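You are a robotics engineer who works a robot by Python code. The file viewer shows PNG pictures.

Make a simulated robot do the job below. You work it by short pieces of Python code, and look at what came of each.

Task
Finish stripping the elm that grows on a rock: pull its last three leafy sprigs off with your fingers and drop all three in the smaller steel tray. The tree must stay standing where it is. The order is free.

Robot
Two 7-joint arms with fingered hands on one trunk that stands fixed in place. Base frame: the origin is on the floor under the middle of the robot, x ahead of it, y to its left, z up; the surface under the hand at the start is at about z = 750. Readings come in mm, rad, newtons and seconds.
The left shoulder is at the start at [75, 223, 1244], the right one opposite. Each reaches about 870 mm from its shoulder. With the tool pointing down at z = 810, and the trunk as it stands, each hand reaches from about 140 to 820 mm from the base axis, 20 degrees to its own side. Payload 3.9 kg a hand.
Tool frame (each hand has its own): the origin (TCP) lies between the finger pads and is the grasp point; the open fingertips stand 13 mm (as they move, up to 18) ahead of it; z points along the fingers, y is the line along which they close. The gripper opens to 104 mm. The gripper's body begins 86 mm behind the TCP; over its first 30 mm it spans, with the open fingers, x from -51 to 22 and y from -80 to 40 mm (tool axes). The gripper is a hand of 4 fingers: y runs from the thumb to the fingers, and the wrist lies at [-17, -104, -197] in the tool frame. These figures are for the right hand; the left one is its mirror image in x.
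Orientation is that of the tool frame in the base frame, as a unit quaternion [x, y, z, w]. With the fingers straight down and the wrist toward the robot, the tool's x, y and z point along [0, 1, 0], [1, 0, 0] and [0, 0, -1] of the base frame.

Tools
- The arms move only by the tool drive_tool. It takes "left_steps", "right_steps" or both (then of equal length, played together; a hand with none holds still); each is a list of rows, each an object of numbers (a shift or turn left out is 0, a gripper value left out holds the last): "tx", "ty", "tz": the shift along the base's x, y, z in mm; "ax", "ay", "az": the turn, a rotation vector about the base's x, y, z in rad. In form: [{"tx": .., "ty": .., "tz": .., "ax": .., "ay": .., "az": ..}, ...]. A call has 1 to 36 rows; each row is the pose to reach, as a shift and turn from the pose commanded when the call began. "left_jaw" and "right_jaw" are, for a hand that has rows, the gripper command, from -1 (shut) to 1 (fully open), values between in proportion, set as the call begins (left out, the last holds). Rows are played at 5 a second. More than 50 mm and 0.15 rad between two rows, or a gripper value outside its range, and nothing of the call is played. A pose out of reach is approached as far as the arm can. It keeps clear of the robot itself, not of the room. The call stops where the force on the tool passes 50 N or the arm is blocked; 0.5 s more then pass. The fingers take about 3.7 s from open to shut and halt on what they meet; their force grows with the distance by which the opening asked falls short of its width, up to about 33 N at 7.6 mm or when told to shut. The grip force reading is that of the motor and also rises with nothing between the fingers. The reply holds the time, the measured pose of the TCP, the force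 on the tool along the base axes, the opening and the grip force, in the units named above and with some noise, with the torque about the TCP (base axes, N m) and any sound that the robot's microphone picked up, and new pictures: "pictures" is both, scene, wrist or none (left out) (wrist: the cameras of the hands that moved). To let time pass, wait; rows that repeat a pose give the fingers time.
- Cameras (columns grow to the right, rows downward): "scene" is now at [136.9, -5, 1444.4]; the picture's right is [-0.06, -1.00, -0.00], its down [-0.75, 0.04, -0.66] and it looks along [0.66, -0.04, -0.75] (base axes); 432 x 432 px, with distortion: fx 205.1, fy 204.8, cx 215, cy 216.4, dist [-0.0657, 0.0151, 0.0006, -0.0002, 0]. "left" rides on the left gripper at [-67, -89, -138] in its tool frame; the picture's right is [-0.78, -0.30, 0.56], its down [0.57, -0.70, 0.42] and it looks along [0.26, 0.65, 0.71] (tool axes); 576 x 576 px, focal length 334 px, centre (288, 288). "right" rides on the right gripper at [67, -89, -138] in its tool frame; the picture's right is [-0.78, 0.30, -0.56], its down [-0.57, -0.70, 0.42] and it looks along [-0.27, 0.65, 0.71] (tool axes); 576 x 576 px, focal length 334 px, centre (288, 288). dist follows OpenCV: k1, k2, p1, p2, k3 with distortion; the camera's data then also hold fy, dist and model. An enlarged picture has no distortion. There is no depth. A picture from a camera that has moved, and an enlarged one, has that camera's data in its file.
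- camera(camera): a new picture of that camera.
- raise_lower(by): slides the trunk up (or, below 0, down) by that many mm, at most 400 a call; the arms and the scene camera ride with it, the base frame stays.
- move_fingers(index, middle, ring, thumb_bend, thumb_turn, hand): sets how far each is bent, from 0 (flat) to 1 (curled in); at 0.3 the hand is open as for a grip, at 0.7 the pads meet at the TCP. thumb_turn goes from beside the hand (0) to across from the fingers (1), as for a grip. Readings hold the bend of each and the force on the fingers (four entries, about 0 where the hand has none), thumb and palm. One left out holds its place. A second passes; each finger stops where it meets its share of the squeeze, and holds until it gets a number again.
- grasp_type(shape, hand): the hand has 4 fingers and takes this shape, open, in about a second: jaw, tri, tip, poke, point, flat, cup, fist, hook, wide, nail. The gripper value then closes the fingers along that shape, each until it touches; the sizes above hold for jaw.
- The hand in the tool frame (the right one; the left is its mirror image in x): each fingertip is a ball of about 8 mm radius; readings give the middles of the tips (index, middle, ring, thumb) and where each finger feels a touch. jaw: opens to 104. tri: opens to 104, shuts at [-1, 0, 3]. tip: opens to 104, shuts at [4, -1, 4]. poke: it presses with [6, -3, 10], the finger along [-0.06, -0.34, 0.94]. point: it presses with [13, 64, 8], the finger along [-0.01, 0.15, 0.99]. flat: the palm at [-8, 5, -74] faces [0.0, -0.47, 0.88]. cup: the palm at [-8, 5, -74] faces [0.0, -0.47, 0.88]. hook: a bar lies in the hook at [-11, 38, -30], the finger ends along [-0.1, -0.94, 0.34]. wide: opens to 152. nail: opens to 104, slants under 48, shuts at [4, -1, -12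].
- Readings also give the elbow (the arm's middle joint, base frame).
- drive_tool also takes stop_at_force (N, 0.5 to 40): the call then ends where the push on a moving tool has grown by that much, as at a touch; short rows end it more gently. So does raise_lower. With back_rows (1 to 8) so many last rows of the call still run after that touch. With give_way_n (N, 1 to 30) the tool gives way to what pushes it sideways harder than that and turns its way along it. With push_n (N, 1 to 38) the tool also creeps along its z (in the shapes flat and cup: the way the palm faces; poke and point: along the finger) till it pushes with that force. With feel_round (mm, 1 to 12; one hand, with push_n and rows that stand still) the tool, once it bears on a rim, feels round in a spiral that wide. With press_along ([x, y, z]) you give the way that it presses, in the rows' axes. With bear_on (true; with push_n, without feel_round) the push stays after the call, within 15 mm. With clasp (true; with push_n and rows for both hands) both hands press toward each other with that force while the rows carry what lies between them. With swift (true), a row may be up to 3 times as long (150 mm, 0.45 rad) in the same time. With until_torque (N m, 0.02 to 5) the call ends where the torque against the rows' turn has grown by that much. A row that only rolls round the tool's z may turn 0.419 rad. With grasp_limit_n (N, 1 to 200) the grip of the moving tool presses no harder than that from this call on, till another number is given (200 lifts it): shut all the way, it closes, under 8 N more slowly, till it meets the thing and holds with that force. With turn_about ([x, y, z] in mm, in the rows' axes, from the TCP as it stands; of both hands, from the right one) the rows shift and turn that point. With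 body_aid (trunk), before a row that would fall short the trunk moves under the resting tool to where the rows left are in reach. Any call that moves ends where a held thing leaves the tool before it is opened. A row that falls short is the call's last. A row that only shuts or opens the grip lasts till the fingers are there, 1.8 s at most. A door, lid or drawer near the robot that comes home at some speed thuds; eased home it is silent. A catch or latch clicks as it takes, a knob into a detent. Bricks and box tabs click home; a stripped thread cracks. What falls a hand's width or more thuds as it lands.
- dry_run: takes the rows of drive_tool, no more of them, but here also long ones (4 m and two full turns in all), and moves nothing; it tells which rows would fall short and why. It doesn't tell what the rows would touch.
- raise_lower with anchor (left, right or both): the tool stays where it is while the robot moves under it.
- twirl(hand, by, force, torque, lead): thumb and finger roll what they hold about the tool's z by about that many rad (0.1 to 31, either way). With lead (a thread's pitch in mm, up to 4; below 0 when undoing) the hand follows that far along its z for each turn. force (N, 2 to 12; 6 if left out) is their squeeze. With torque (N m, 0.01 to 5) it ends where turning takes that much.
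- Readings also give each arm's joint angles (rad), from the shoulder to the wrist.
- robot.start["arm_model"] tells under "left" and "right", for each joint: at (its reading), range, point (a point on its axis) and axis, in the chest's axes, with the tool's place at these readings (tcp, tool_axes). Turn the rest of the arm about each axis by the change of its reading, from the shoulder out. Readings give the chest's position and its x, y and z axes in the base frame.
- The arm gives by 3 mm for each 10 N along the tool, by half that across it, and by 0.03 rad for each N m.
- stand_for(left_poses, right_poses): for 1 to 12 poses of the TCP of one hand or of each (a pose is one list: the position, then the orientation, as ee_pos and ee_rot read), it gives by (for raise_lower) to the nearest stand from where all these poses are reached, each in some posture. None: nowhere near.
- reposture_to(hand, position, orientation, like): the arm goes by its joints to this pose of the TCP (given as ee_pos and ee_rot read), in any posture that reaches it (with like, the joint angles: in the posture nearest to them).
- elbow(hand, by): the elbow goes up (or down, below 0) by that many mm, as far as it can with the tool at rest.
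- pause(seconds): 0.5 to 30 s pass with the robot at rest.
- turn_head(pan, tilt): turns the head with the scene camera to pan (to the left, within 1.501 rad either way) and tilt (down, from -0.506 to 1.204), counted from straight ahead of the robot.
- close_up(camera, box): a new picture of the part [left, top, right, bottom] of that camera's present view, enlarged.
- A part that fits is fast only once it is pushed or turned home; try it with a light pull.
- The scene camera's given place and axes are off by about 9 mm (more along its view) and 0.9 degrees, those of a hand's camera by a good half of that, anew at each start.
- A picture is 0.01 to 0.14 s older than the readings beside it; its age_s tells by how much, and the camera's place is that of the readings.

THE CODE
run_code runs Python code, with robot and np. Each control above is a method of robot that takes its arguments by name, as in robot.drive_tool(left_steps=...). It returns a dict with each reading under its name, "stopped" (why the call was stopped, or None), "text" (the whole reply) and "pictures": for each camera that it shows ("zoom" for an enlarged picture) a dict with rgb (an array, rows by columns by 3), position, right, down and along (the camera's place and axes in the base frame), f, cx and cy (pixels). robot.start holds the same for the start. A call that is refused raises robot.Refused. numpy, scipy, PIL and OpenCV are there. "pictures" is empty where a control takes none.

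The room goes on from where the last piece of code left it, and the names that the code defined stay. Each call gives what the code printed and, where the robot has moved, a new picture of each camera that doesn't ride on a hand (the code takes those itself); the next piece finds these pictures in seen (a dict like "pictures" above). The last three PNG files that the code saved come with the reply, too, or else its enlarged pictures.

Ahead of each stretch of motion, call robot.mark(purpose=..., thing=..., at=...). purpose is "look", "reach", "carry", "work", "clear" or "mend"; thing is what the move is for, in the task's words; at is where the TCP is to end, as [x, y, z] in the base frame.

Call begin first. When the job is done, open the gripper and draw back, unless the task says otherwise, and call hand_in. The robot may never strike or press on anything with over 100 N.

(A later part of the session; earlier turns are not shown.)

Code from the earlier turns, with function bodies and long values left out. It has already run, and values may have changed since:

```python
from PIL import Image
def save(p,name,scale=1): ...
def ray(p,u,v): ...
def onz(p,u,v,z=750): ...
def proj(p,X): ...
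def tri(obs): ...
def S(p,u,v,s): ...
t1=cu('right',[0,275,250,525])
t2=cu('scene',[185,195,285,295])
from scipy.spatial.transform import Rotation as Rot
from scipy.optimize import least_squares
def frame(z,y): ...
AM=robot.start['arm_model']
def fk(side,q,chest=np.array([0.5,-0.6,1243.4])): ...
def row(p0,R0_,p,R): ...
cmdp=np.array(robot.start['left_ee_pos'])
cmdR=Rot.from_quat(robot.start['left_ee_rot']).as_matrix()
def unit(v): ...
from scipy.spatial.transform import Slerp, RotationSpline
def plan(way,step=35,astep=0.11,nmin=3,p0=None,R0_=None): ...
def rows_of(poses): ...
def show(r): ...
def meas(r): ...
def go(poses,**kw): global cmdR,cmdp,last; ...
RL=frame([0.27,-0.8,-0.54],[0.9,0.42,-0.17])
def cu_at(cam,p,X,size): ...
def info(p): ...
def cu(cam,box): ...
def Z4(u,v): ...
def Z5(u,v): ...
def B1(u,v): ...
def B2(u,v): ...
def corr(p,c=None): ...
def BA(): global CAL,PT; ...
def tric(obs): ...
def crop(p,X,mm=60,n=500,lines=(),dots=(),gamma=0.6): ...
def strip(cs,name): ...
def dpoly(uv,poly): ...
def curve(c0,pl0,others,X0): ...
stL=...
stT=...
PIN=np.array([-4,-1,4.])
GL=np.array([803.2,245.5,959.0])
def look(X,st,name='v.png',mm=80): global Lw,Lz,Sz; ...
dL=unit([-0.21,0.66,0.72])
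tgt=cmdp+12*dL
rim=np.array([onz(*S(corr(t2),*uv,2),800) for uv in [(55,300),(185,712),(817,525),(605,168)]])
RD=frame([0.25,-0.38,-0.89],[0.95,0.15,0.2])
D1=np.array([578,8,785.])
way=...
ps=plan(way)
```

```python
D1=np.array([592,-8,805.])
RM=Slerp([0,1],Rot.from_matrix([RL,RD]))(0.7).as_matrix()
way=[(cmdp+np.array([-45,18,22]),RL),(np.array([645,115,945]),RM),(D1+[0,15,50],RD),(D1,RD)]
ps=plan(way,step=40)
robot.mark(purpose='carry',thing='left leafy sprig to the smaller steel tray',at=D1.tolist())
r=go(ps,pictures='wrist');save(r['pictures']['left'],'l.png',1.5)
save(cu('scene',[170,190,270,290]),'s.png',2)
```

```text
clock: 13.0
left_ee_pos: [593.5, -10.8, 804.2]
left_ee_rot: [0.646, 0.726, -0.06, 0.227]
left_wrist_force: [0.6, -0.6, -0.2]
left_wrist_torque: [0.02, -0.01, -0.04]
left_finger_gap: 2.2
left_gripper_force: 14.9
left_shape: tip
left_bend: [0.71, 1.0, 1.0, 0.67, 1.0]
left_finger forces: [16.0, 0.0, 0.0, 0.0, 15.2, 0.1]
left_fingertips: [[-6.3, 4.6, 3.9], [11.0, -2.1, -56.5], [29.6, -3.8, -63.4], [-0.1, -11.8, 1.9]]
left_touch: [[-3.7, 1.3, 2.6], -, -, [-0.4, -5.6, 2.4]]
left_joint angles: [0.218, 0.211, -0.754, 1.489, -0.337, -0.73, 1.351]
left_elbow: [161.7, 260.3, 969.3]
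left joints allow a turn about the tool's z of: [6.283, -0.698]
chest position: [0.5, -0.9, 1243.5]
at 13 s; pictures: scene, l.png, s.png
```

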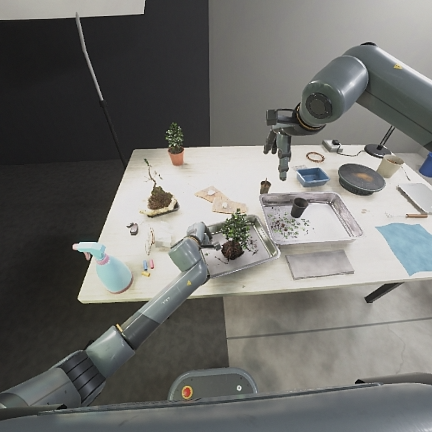

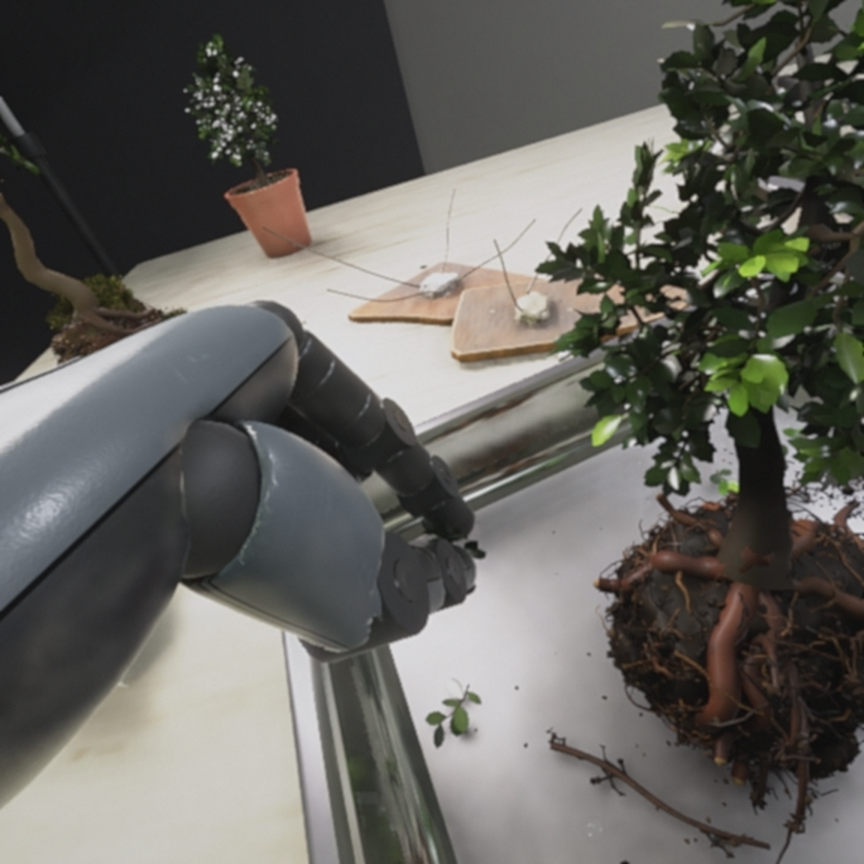

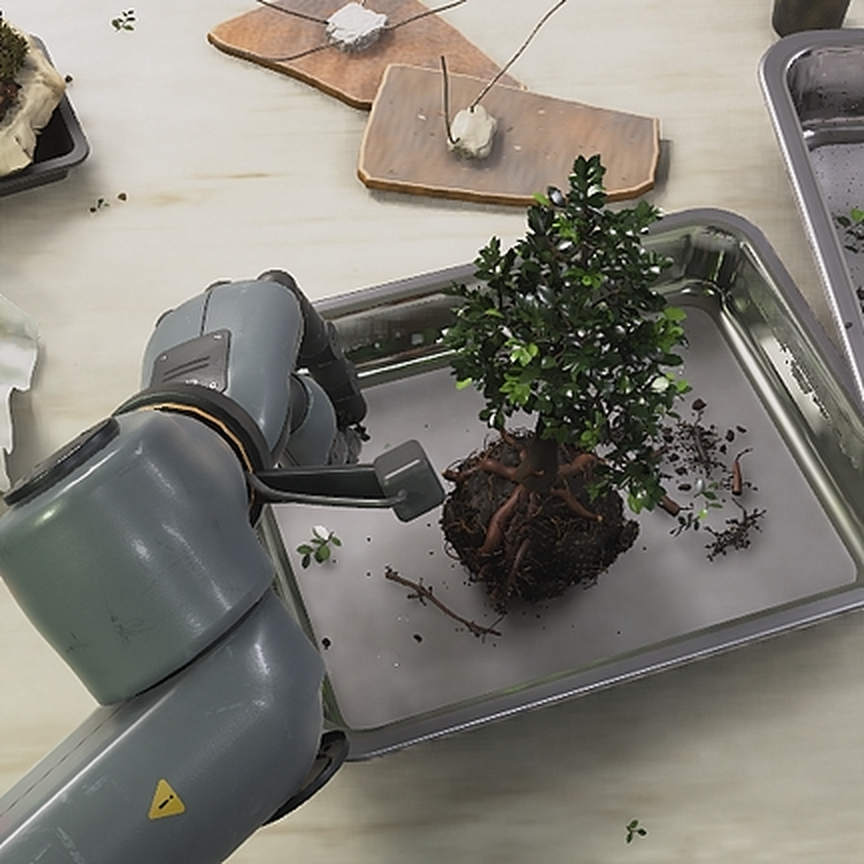

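```python
robot.mark(purpose='clear',thing='left leafy sprig in the smaller steel tray',at=D1.tolist())
r=go([(cmdp,cmdR)],left_jaw=-0.42,pictures='wrist')
d1=cu('left',[230,300,410,480]);save(d1,'l.png',1.5)
z4b=cu('scene',[128,150,178,200]);save(z4b,'s.png',2)
e1=cu('left',[0,70,120,190]);save(e1,'e1.png',1.5)
```

```text
clock: 14.6
left_ee_pos: [593.6, -10.6, 804.6]
left_ee_rot: [0.646, 0.726, -0.06, 0.227]
left_wrist_force: [-0.3, -0.4, 0.0]
left_mean force: [0.18, 0.06, -0.07]
left_wrist_torque: [0.01, 0.02, 0.0]
left_finger_gap: 29.9
left_gripper_force: 0.1
left_shape: tip
left_bend: [0.59, 0.93, 0.95, 0.58, 1.0]
left_finger forces: [0.0, 0.0, 0.0, 0.1, 0.0, 0.1]
left_fingertips: [[-8.9, 22.7, 4.0], [11.1, -3.6, -45.9], [29.8, -7.8, -54.1], [0.3, -24.0, 3.0]]
left_joint angles: [0.218, 0.213, -0.754, 1.491, -0.335, -0.73, 1.349]
left_elbow: [156.8, 259.5, 967.3]
left joints allow a turn about the tool's z of: [6.283, -0.698]
chest position: [0.5, -0.8, 1243.5]
at 15 s; pictures: scene, l.png, s.png, e1.png
```

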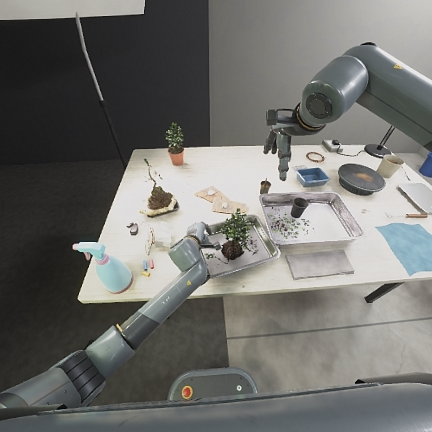

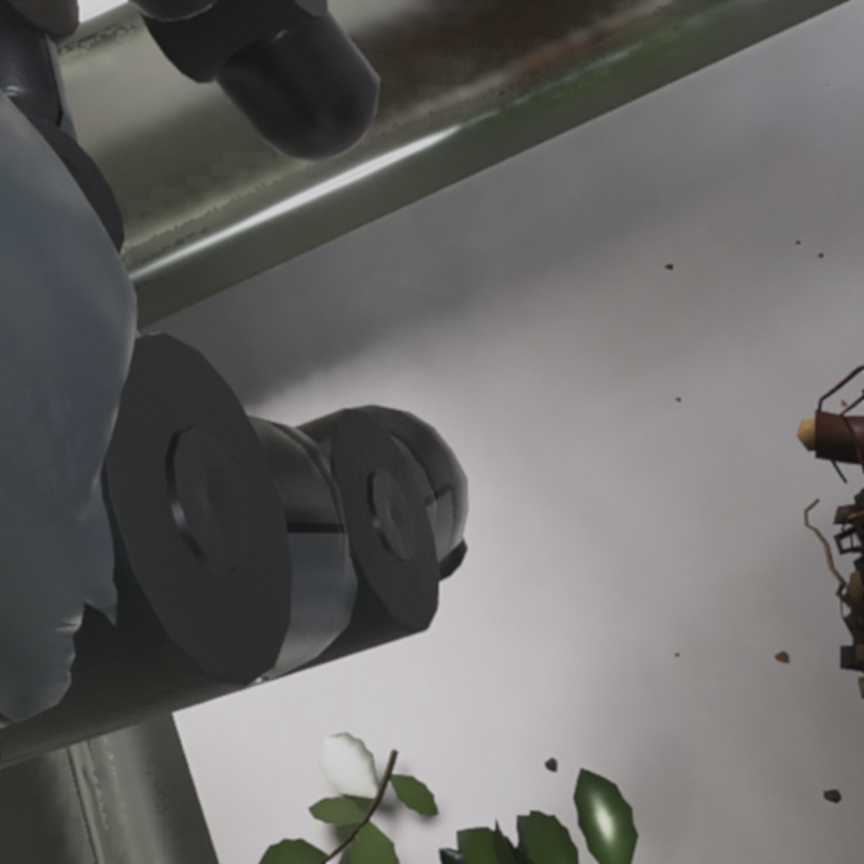

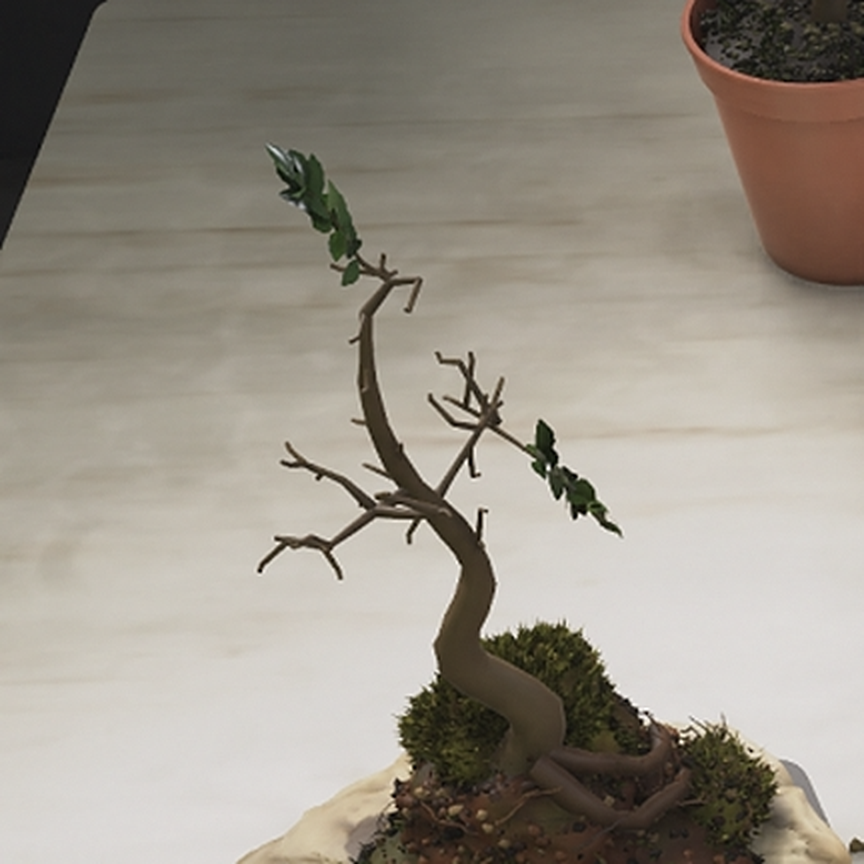

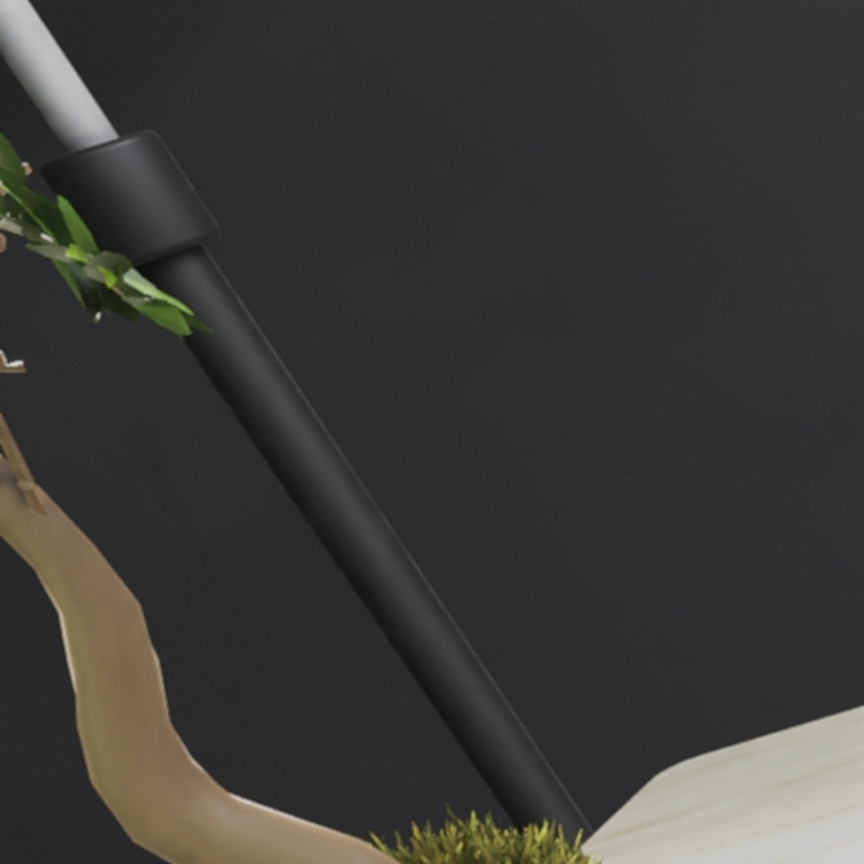

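```python
d1=cu('left',[260,400,410,550]);save(d1,'l.png',1)
shift=np.array([-0.7,1.5,0])
stT2=stT+shift
aT=unit(stT[-1]-stT[1]);nT=unit([-0.07,0.94,-0.33])
GT=np.array([812.6,212.2,1014.0])+shift
def ik(p,R,q0,side='left'):
    lo,hi=np.array(AM[side]['range']).T
    def f(q):
        pp,RR,_=fk(side,q);return np.r_[pp-p,300*Rot.from_matrix(RR@R.T).as_rotvec(),0.5*(q-q0)]
    s=least_squares(f,np.clip(q0,lo+1e-3,hi-1e-3),bounds=(lo,hi));return s.x,np.linalg.norm(s.fun[:6])
def sim(ps,every=3):
    q=np.array(last['left_joint angles'])
    for i,(p,R) in enumerate(ps):
        q,e=ik(p,R,q);pts=fk('left',q)[2]
        if i%every==0 or i==len(ps)-1: print(i,p.round(),q,round(e,1),'el',pts[3].round(),'wr',pts[5].round(),'cam',(p+R@[-67,-89,-138]).round())
for z,y in [([0.75,-0.15,-0.64],[-0.2,0.87,-0.44]),([0.68,-0.3,-0.67],[0.05,0.93,-0.36]),([0.6,-0.4,-0.69],[0.25,0.92,-0.3])]:
    RT=frame(z,y);ne=RT@unit([-0.42,0.9,0.05]);print('n.a',ne@aT,'n.n',ne@nT,'y.n',RT[:,1]@nT,'turn',Rot.from_matrix(RT@cmdR.T).magnitude())
    tgt=GT-RT@PIN
    SL=Slerp([0,1],Rot.from_matrix([cmdR,RT]))
    ps=plan([(cmdp+[0,22,60],cmdR),(np.array([655,135,1000]),SL(0.45).as_matrix()),(tgt-55*RT[:,2],RT),(tgt,RT)],step=40,astep=0.13)
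    print(robot.dry_run(left_steps=rows_of(ps))['text']);sim(ps)
```

```text
n.a 0.1394388068700407 n.n 0.96781722368469 y.n 0.9829336582136928 turn 1.8051236542283182
every row is in reach
left fingertips at the last pose, as now bent (base frame): [[811.0, 235.0, 1007.0], [766.0, 211.0, 1038.0], [749.0, 200.0, 1033.0], [814.0, 191.0, 1023.0]]
0 [592.  -5. 815.] [ 0.21  0.23 -0.75  1.54 -0.31 -0.75  1.33] 0.0 el [157. 267. 969.] wr [441.  69. 961.] cam [475. -27. 946.]
3 [596.  35. 899.] [ 0.19  0.28 -0.66  1.81 -0.22 -0.98  1.32] 0.0 el [152. 283. 970.] wr [ 436.   98. 1042.] cam [ 484.    7. 1033.]
6 [627.  96. 968.] [ 0.23  0.2  -0.48  1.88 -0.26 -1.2   1.48] 0.0 el [165. 262. 971.] wr [ 454.  128. 1106.] cam [ 529.   57. 1111.]
9 [ 664.  147. 1008.] [ 0.35  0.1  -0.33  1.8  -0.33 -1.35  1.7 ] 0.0 el [199. 235. 981.] wr [ 489.  143. 1146.] cam [ 583.  102. 1159.]
12 [ 699.  190. 1033.] [ 0.51  0.03 -0.19  1.64 -0.4  -1.48  1.94] 0.0 el [ 241.  212. 1004.] wr [ 533.  154. 1178.] cam [ 636.  149. 1193.]
15 [ 744.  219. 1048.] [ 0.74  0.   -0.06  1.34 -0.43 -1.56  2.25] 0.0 el [ 292.  193. 1048.] wr [ 598.  157. 1204.] cam [ 696.  188. 1215.]
18 [ 802.  215. 1018.] [ 0.95  0.02 -0.03  0.91 -0.4  -1.41  2.48] 0.0 el [ 331.  184. 1098.] wr [ 664.  145. 1180.] cam [ 758.  188. 1188.]
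19 [ 806.  213. 1014.] [ 0.97  0.03 -0.04  0.86 -0.39 -1.39  2.5 ] 0.0 el [ 334.  183. 1102.] wr [ 669.  144. 1175.] cam [ 762.  187. 1183.]
n.a 0.15204069260968076 n.n 0.8642036590607663 y.n 0.9918726520964933 turn 1.5146584309898539
every row is in reach
left fingertips at the last pose, as now bent (base frame): [[817.0, 235.0, 1009.0], [767.0, 222.0, 1039.0], [748.0, 217.0, 1033.0], [808.0, 191.0, 1021.0]]
0 [592.  -5. 814.] [ 0.21  0.23 -0.75  1.54 -0.31 -0.75  1.33] 0.0 el [157. 266. 968.] wr [441.  69. 961.] cam [475. -28. 946.]
3 [597.  37. 902.] [ 0.2   0.29 -0.65  1.81 -0.2  -0.99  1.31] 0.0 el [155. 286. 972.] wr [ 439.  101. 1046.] cam [ 486.    9. 1037.]
6 [636. 108. 979.] [ 0.27  0.23 -0.44  1.89 -0.17 -1.22  1.44] 0.0 el [178. 272. 976.] wr [ 466.  143. 1120.] cam [ 540.   71. 1123.]
9 [ 679.  167. 1019.] [ 0.41  0.16 -0.28  1.78 -0.2  -1.37  1.64] 0.0 el [217. 251. 991.] wr [ 508.  171. 1162.] cam [ 601.  127. 1173.]
12 [ 728.  218. 1044.] [ 0.61  0.13 -0.13  1.55 -0.24 -1.47  1.88] 0.0 el [ 268.  234. 1024.] wr [ 566.  193. 1196.] cam [ 668.  183. 1208.]
15 [ 791.  224. 1032.] [ 0.84  0.11 -0.08  1.14 -0.26 -1.4   2.15] 0.0 el [ 316.  215. 1073.] wr [ 640.  182. 1191.] cam [ 742.  196. 1200.]
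17 [ 806.  215. 1014.] [ 0.88  0.1  -0.1   1.02 -0.25 -1.32  2.2 ] 0.0 el [ 323.  210. 1082.] wr [ 655.  173. 1172.] cam [ 757.  188. 1182.]
n.a 0.13806738510353547 n.n 0.7359335598407111 y.n 0.9460062984298007 turn 1.2939264156049226
every row is in reach
left fingertips at the last pose, as now bent (base frame): [[822.0, 234.0, 1011.0], [770.0, 230.0, 1040.0], [750.0, 230.0, 1034.0], [803.0, 192.0, 1019.0]]
0 [592.  -5. 814.] [ 0.21  0.23 -0.75  1.54 -0.31 -0.75  1.33] 0.0 el [157. 266. 968.] wr [441.  69. 961.] cam [475. -28. 946.]
3 [597.  37. 902.] [ 0.21  0.3  -0.65  1.82 -0.18 -0.99  1.29] 0.0 el [157. 288. 973.] wr [ 441.  103. 1047.] cam [ 486.   10. 1037.]
6 [636. 108. 979.] [ 0.28  0.28 -0.44  1.89 -0.09 -1.21  1.38] 0.0 el [182. 284. 981.] wr [ 470.  151. 1122.] cam [ 539.   74. 1123.]
9 [ 688.  177. 1024.] [ 0.44  0.23 -0.25  1.77 -0.07 -1.36  1.55] 0.0 el [ 227.  269. 1000.] wr [ 520.  194. 1170.] cam [ 609.  142. 1179.]
12 [ 752.  233. 1050.] [ 0.67  0.21 -0.11  1.47 -0.08 -1.42  1.78] 0.0 el [ 285.  255. 1041.] wr [ 590.  224. 1204.] cam [ 691.  204. 1214.]
15 [ 804.  219. 1018.] [ 0.82  0.18 -0.14  1.12 -0.11 -1.28  1.96] 0.0 el [ 316.  234. 1073.] wr [ 646.  202. 1176.] cam [ 749.  193. 1185.]
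16 [ 807.  216. 1014.] [ 0.83  0.17 -0.14  1.1  -0.11 -1.26  1.97] 0.0 el [ 317.  232. 1075.] wr [ 649.  199. 1171.] cam [ 752.  190. 1180.]
at 15 s; pictures: scene, l.png
```

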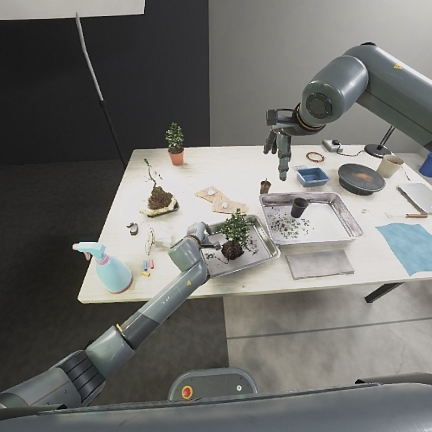

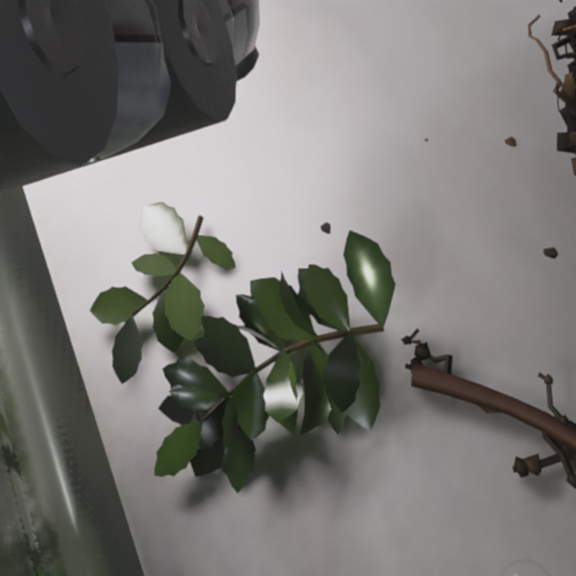

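```python
RT=frame([0.69,-0.28,-0.67],[0.0,0.92,-0.39])
PIN=np.array([-3.3,-1.5,3.3])
off=np.array([1,-1.3,0.3])
tgt=GT-RT@PIN
SL=Slerp([0,1],Rot.from_matrix([cmdR,RT]))
ps=plan([(cmdp+[0,22,60],cmdR),(np.array([655,135,1000]),SL(0.45).as_matrix()),(tgt-off-60*RT[:,2],RT),(tgt-off-25*RT[:,2],RT)],step=40,astep=0.13)[:-1]
ps+=[(tgt-off-s*RT[:,2],RT) for s in (19,10,4,0)]
for p,R in ps[-8:]: print(p,RT.T@(p-tgt+off))
robot.mark(purpose='reach',thing='top leafy sprig of the elm',at=tgt.tolist())
r=go(ps);r4=r
look(GT,[stT2]);print(GT)
Lw4,Lz4=Lw,Lz;save(Lw,'l.png',1.5)
c4=cu_at('left',Lw,[815,180,950],130);save(c4,'c4.png',1.5)
```

```text
[ 734.66  225.33 1049.76] [ 26.32  -5.77 -76.23]
[ 753.43  232.09 1052.87] [  8.92  -0.79 -67.27]
[ 773.25  231.14 1048.21] [ -2.23   0.09 -50.22]
[ 785.04  225.42 1034.46] [ -0.52   0.12 -31.31]
[ 793.14  221.73 1025.94] [ -0.  -0. -19.]
[ 799.34  219.21 1019.92] [ -0.  -0. -10.]
[ 803.48  217.54 1015.91] [-0. -0. -4.]
[ 806.23  216.42 1013.23] [-0. -0. -0.]
clock: 19.3
left_ee_pos: [807.0, 215.4, 1013.6]
left_ee_rot: [-0.074, 0.91, -0.182, 0.364]
left_wrist_force: [-1.4, -0.1, -0.7]
left_wrist_torque: [0.0, -0.04, -0.02]
left_finger_gap: 29.9
left_gripper_force: 0.1
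left_shape: tip
left_bend: [0.59, 0.93, 0.95, 0.58, 1.0]
left_finger forces: [0.1, 0.1, 0.1, 0.0, 0.1, 0.0]
left_fingertips: [[-8.9, 22.7, 4.0], [11.1, -3.6, -45.9], [29.8, -7.8, -54.1], [0.3, -24.0, 3.0]]
left_joint angles: [0.899, 0.213, -0.291, 1.019, -0.08, -1.374, 2.353]
left_elbow: [329.7, 235.7, 1092.9]
left joints allow a turn about the tool's z of: [3.142, -0.873]
chest position: [0.6, -0.9, 1243.6]
pinch at [ 811.67  213.98 1014.07]
[ 811.9  213.7 1014. ]
at 19 s; pictures: scene, v.png, l.png, c4.png
```

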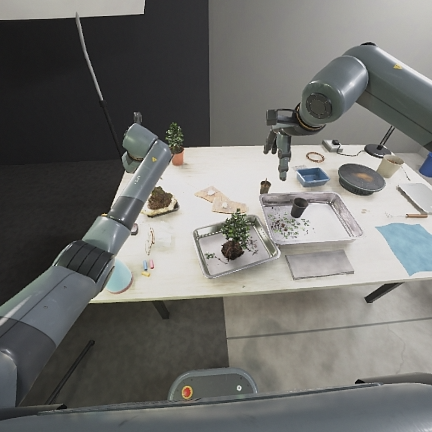

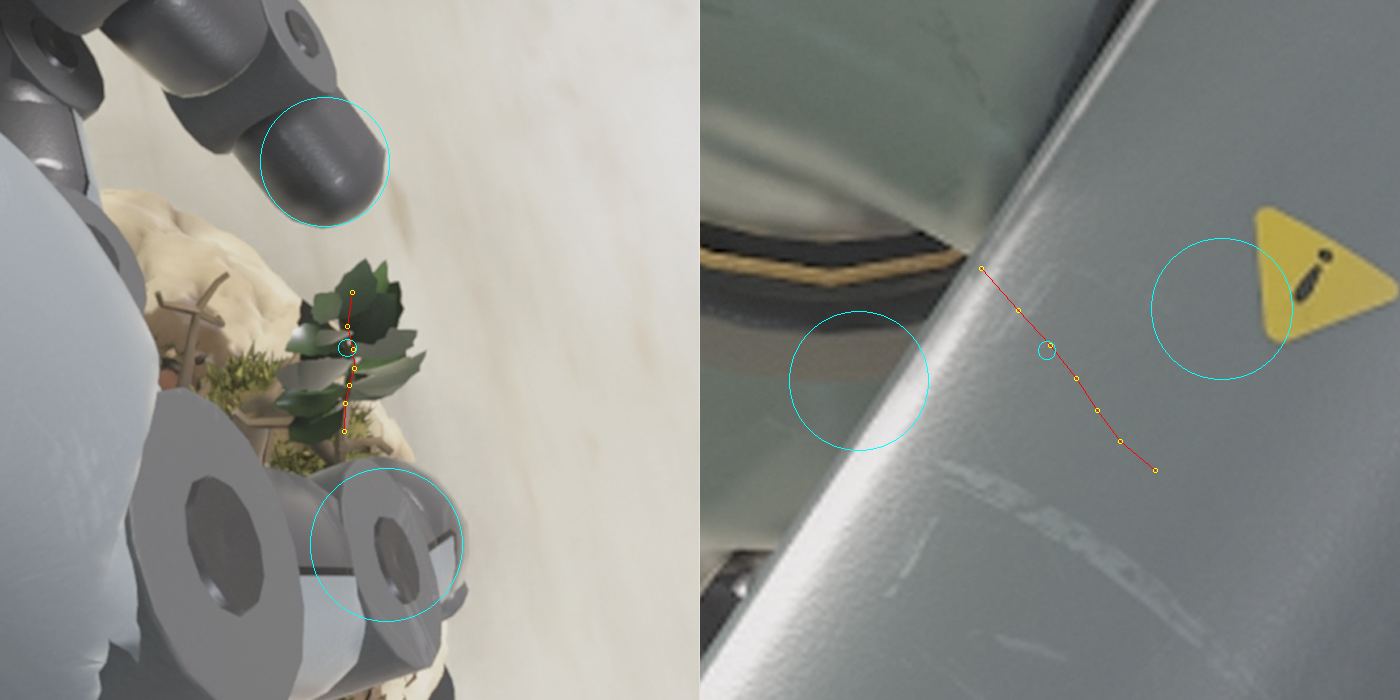

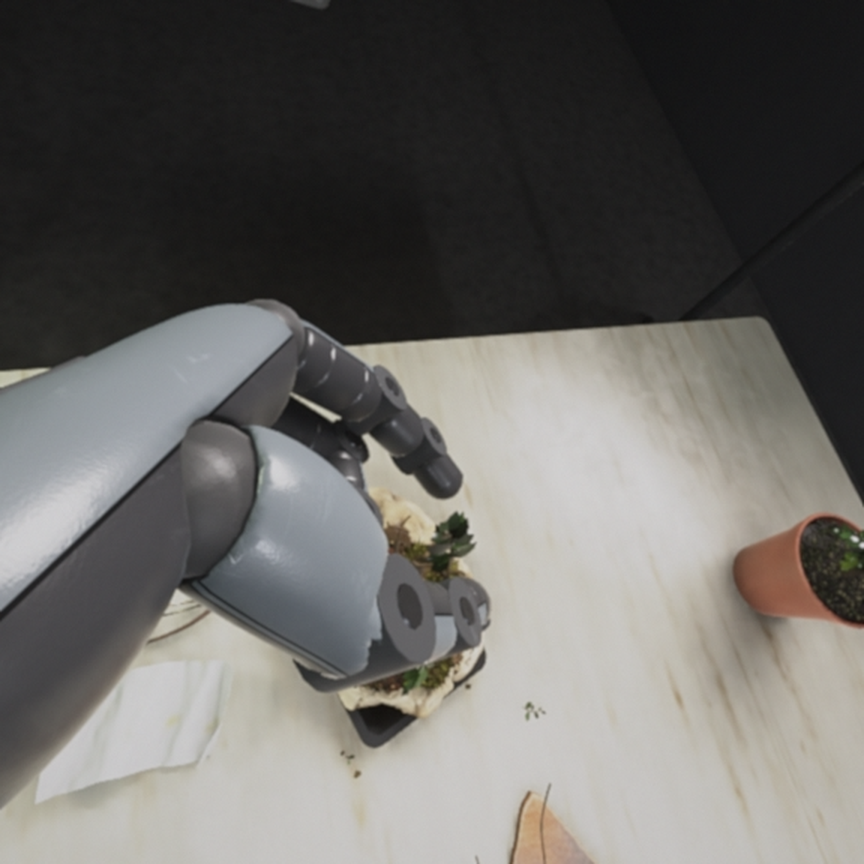

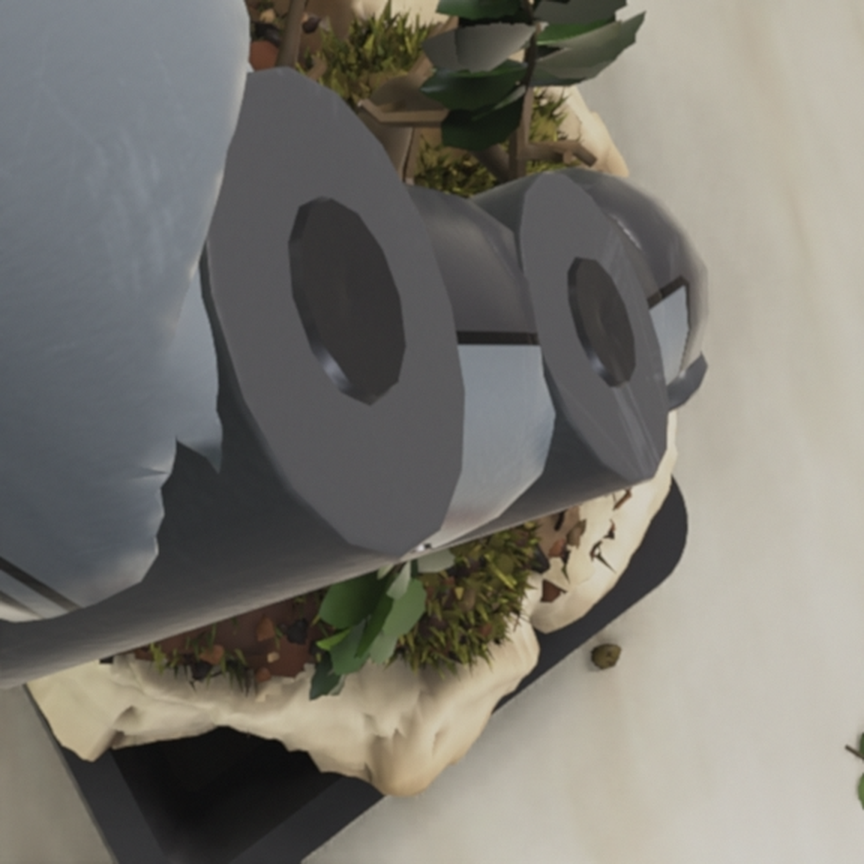

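```python
r=go([(cmdp,cmdR)],left_jaw=-1,grasp_limit_n=15)
look(GT,[stT2],'v0.png')
if r['left_finger_gap']>1.2 and r['left_finger forces'][0]>6:
    dT=unit([-0.13,0.29,0.95])
    robot.mark(purpose='work',thing='top leafy sprig of the elm',at=(cmdp+13*dT).tolist())
    r=go([(cmdp+dT*s,cmdR) for s in (2,4,6,8,10.5,13)],stop_at_force=10)
    look(GT,[stT2])
```

```text
clock: 21.2
left_ee_pos: [807.4, 215.8, 1013.4]
left_ee_rot: [-0.074, 0.91, -0.182, 0.364]
left_wrist_force: [0.7, 0.6, 0.1]
left_mean force: [0.16, 0.39, 0.07]
left_wrist_torque: [0.0, -0.01, 0.05]
left_finger_gap: 4.2
left_gripper_force: 10.8
left_shape: tip
left_bend: [0.7, 0.97, 0.99, 0.66, 1.0]
left_finger forces: [13.4, 0.1, 0.0, 0.1, 12.2, 0.0]
left_fingertips: [[-7.0, 5.1, 3.8], [11.0, -3.9, -52.4], [30.2, -6.6, -60.6], [2.2, -12.2, 1.8]]
left_touch: [[-4.6, 0.7, 4.9], -, -, [-0.2, -6.1, 3.5]]
left_joint angles: [0.901, 0.213, -0.291, 1.018, -0.08, -1.372, 2.354]
left_elbow: [329.7, 235.7, 1092.9]
left joints allow a turn about the tool's z of: [3.142, -0.873]
chest position: [0.6, -0.7, 1243.6]
pinch at [ 812.07  214.38 1013.87]
STOPPED stopped in row 4 (left hand): the held thing left the tool; the commanded pose is now the measured one
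clock: 22.2
left_ee_pos: [804.3, 217.3, 1019.8]
left_ee_rot: [-0.074, 0.91, -0.182, 0.364]
left_wrist_force: [0.8, -0.4, -1.2]
left_wrist_torque: [0.04, 0.01, 0.03]
left_finger_gap: 2.0
left_gripper_force: 0.0
left_shape: tip
left_bend: [0.71, 0.95, 0.97, 0.67, 1.0]
left_finger forces: [0.0, 0.0, 0.0, 0.0, 0.1, 0.0]
left_fingertips: [[-6.9, 3.1, 2.8], [10.1, -3.7, -49.5], [29.5, -7.1, -57.1], [-0.8, -11.3, 2.5]]
left_joint angles: [0.897, 0.216, -0.284, 1.038, -0.08, -1.389, 2.344]
left_elbow: [328.3, 238.4, 1091.6]
left joints allow a turn about the tool's z of: [3.142, -1.047]
chest position: [0.5, -0.6, 1243.6]
heard: thud
stopped in row 4 (left hand): the held thing left the tool; the commanded pose is now the measured one
pinch at [ 808.97  215.88 1020.27]
at 23 s; pictures: scene, v0.png, v.png
```

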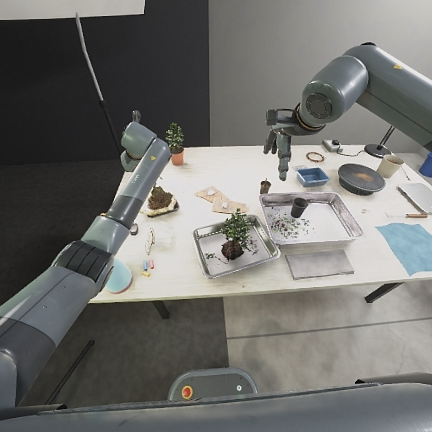

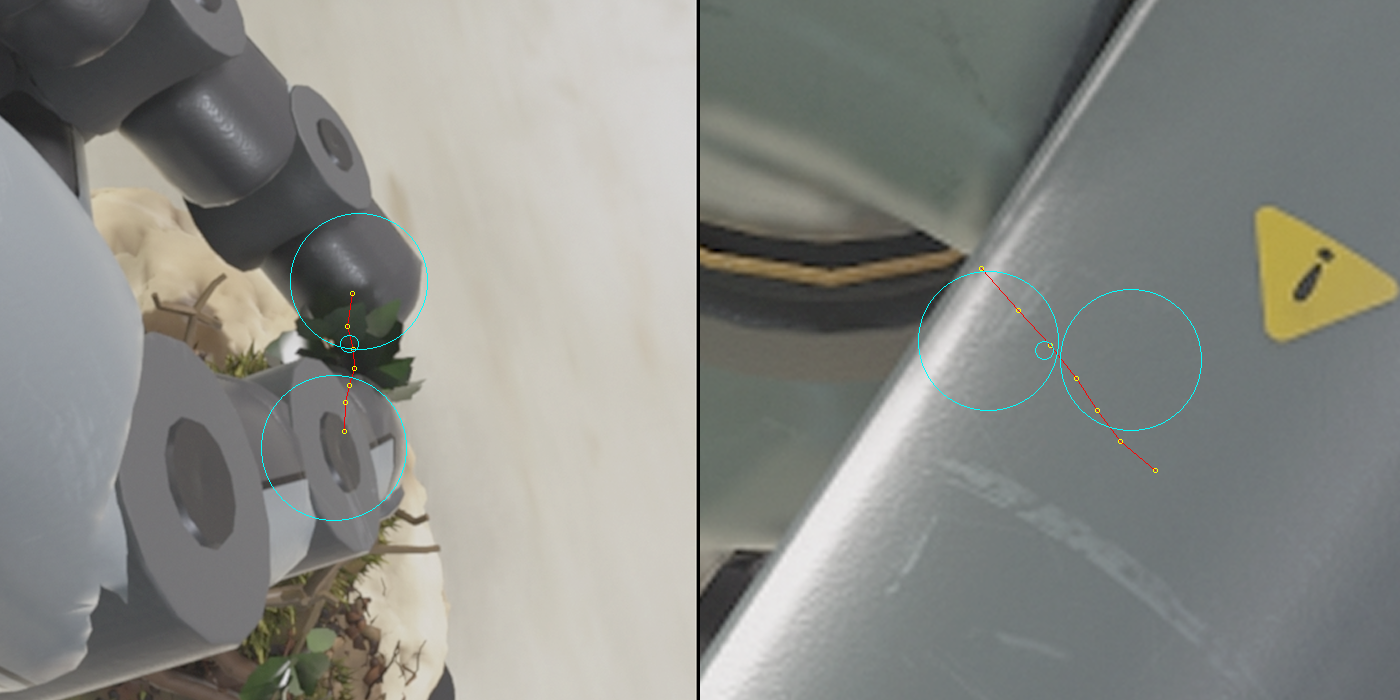

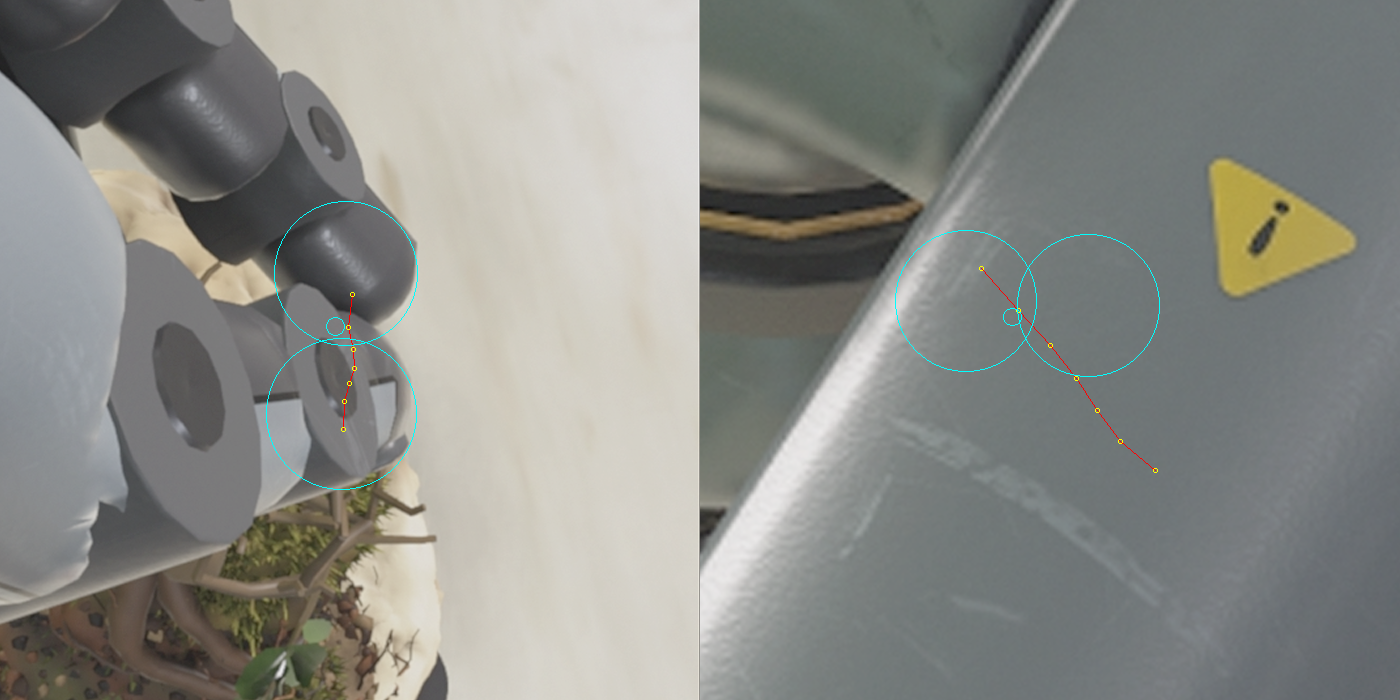

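```python
save(Lw,'l.png',1.5);Lw5=Lw
z3b=cu('scene',[60,110,260,310]);save(z3b,'s.png',2)
R5=robot.camera(camera='right')['pictures']['right'];R5['cam']='right';save(R5,'r.png',1.5)
```

```text
at 23 s; pictures: l.png, s.png, r.png
```

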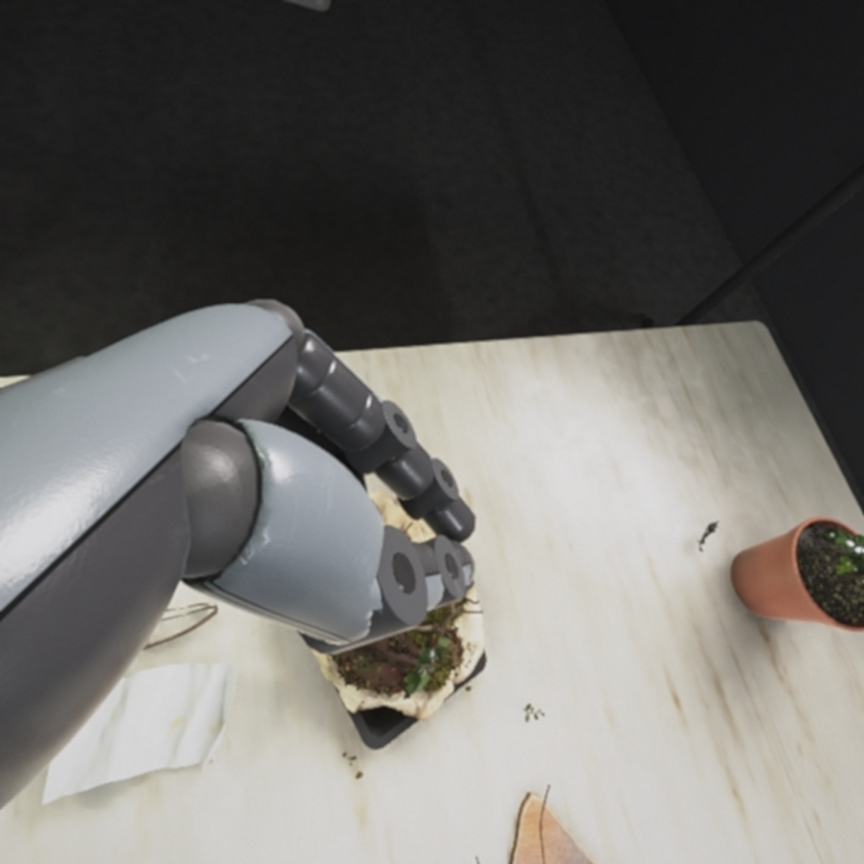

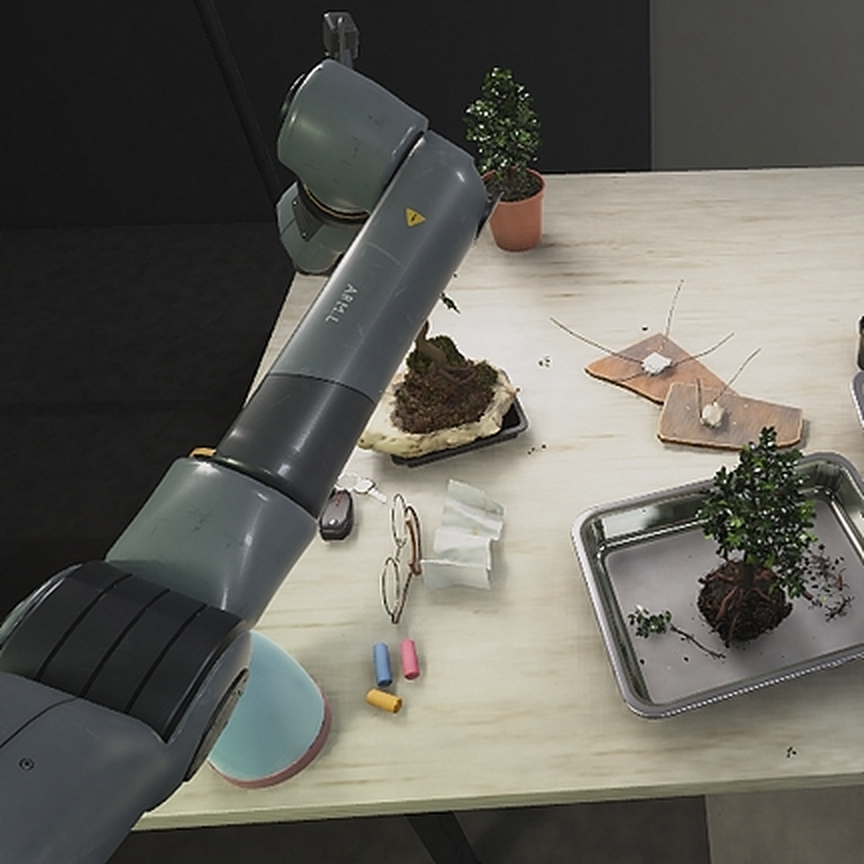

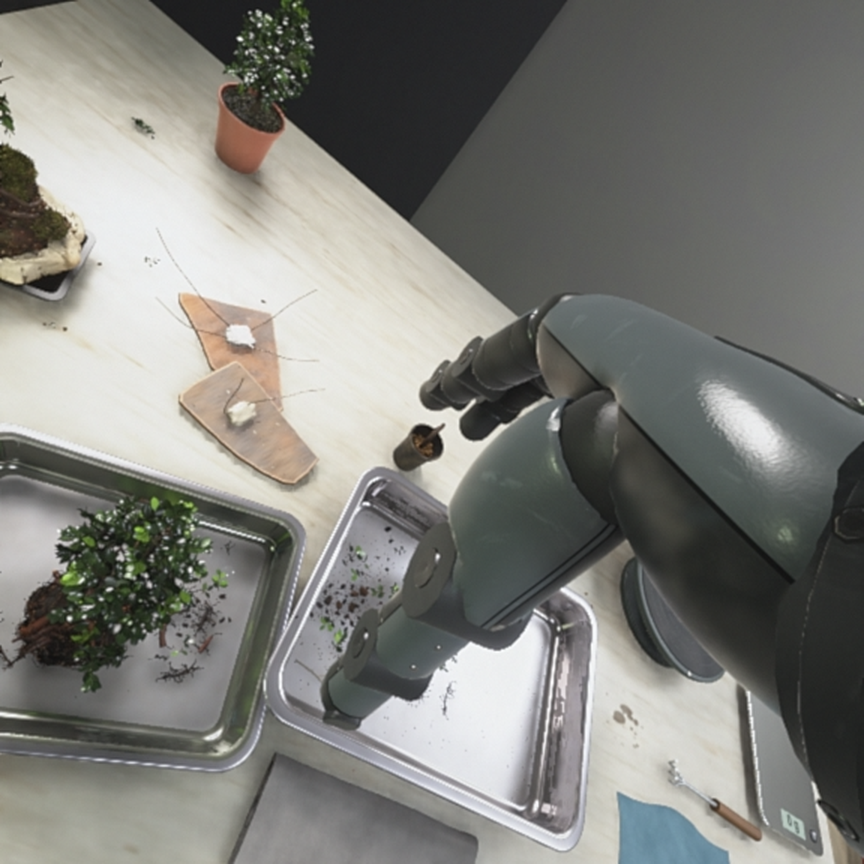

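```python
print(*tric([S(Lw5,709,533,1.5),S(R5,144,127,1.5)]))
g1=cu('left',[425,307,521,403]);g2=cu('right',[48,37,144,133])
Image.fromarray(np.hstack([g1['rgb'],g2['rgb']]).astype(np.uint8)).save('g.png')
Lw6=robot.camera(camera='left');print(Lw6['text']);Lw6=Lw6['pictures']['left'];Lw6['cam']='left';save(Lw6,'l.png',1.5)
```

```text
[1076.64  212.01  813.94] [20.5, 20.5]
taken
at 23 s; pictures: g.png, l.png
```

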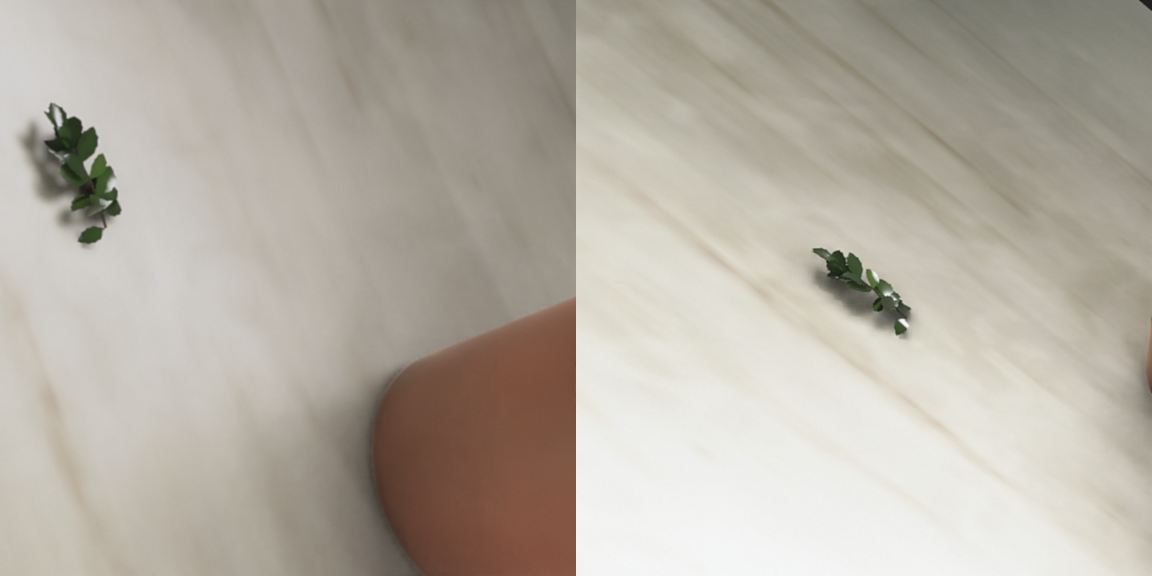

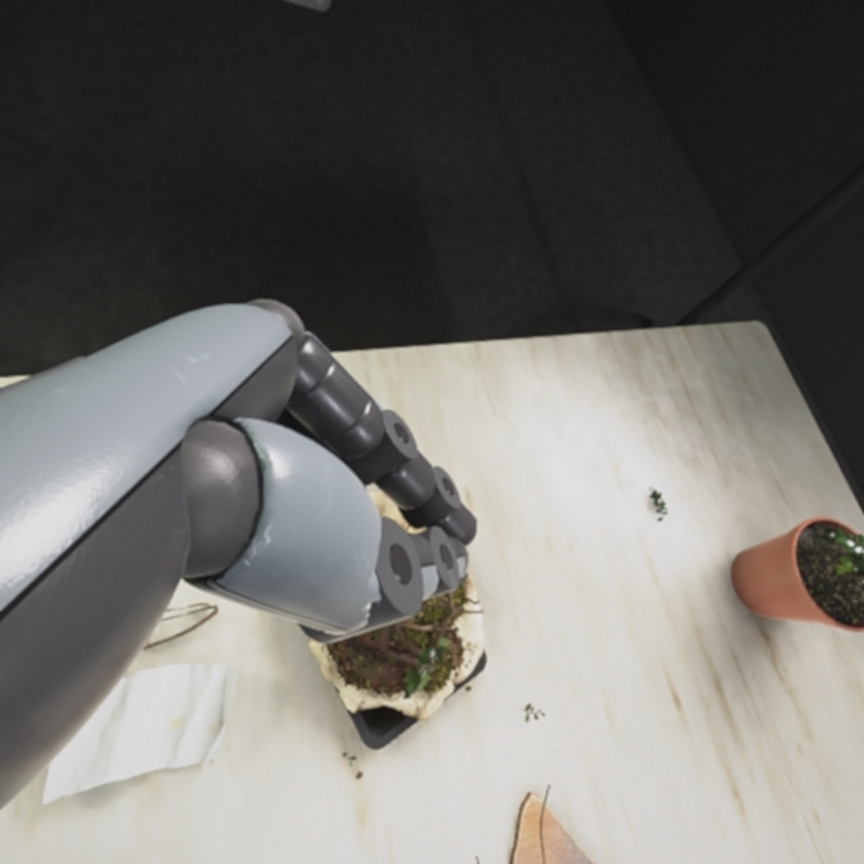

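```python
A,e=tric([(g1,55,104),(g2,813-576,250)]);print('tip',A,e)
B,e=tric([(g1,104,227),(g2,905-576,318)]);print('base',B,e)
print(onz(corr(g1),85,175,757),onz(corr(g2),865-576,285,757))
print('pot',*tric([S(Lw6,742,580,1.5),S(R5,232,160,1.5)]))
X=(A+B)/2
for z,y in [([0.88,0,-0.47],[0.47,0,0.88]),([0.88,-0.47,-0.1],[0.47,0.88,0])]:
    R=frame(z,y)
    print(robot.stand_for(left_poses=[list(X)+list(Rot.from_matrix(R).as_quat())])['text'])
    print(robot.dry_run(left_steps=[row(cmdp,cmdR,X,R)])['text'])
print([a for a in dir(robot) if not a.startswith('_')])
```

```text
tip [1110.72  264.5   757.07] [0.4, 0.4]
base [1112.79  232.12  756.31] [0.9, 0.9]
[1111.29  245.81  757.  ] [1113.82  247.06  757.  ]
pot [1187.37  156.25  746.66] [4.1, 4.1]
by: None
left hand would fall short: row 1 (row 1: the arm is stretched; short by 318.0 mm and 1.501 rad; no clear posture reaches the last pose from here; with body_aid the robot looks for a place from which the rows are in reach)
left fingertips at the last pose, as now bent (base frame): [[1117.0, 242.0, 757.0], [1069.0, 260.0, 776.0], [1060.0, 279.0, 777.0], [1112.0, 250.0, 751.0]]
by: None
left hand would fall short: row 1 (row 1: the arm is stretched; short by 309.0 mm and 0.663 rad; no clear posture reaches the last pose from here; with body_aid the robot looks for a place from which the rows are in reach)
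left fingertips at the last pose, as now bent (base frame): [[1118.0, 248.0, 763.0], [1068.0, 268.0, 751.0], [1058.0, 270.0, 733.0], [1112.0, 243.0, 756.0]]
['Refused', 'start']
at 23 s; pictures: scene
```

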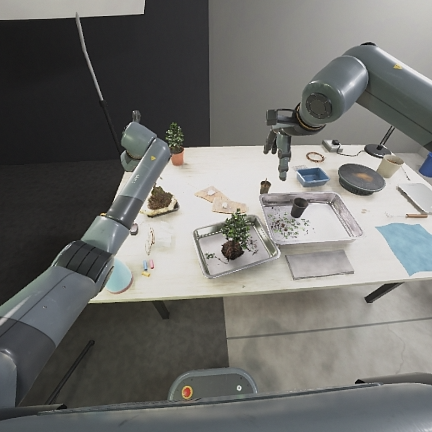

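```python
h1=cu('scene',[340,150,432,242]);save(h1,'h1.png',2)
h2=cu('scene',[280,100,432,252]);save(h2,'h2.png',2)
h3=cu('right',[400,400,576,576]);save(h3,'h3.png',1.5)
```

```text
at 23 s; pictures: h1.png, h2.png, h3.png
```

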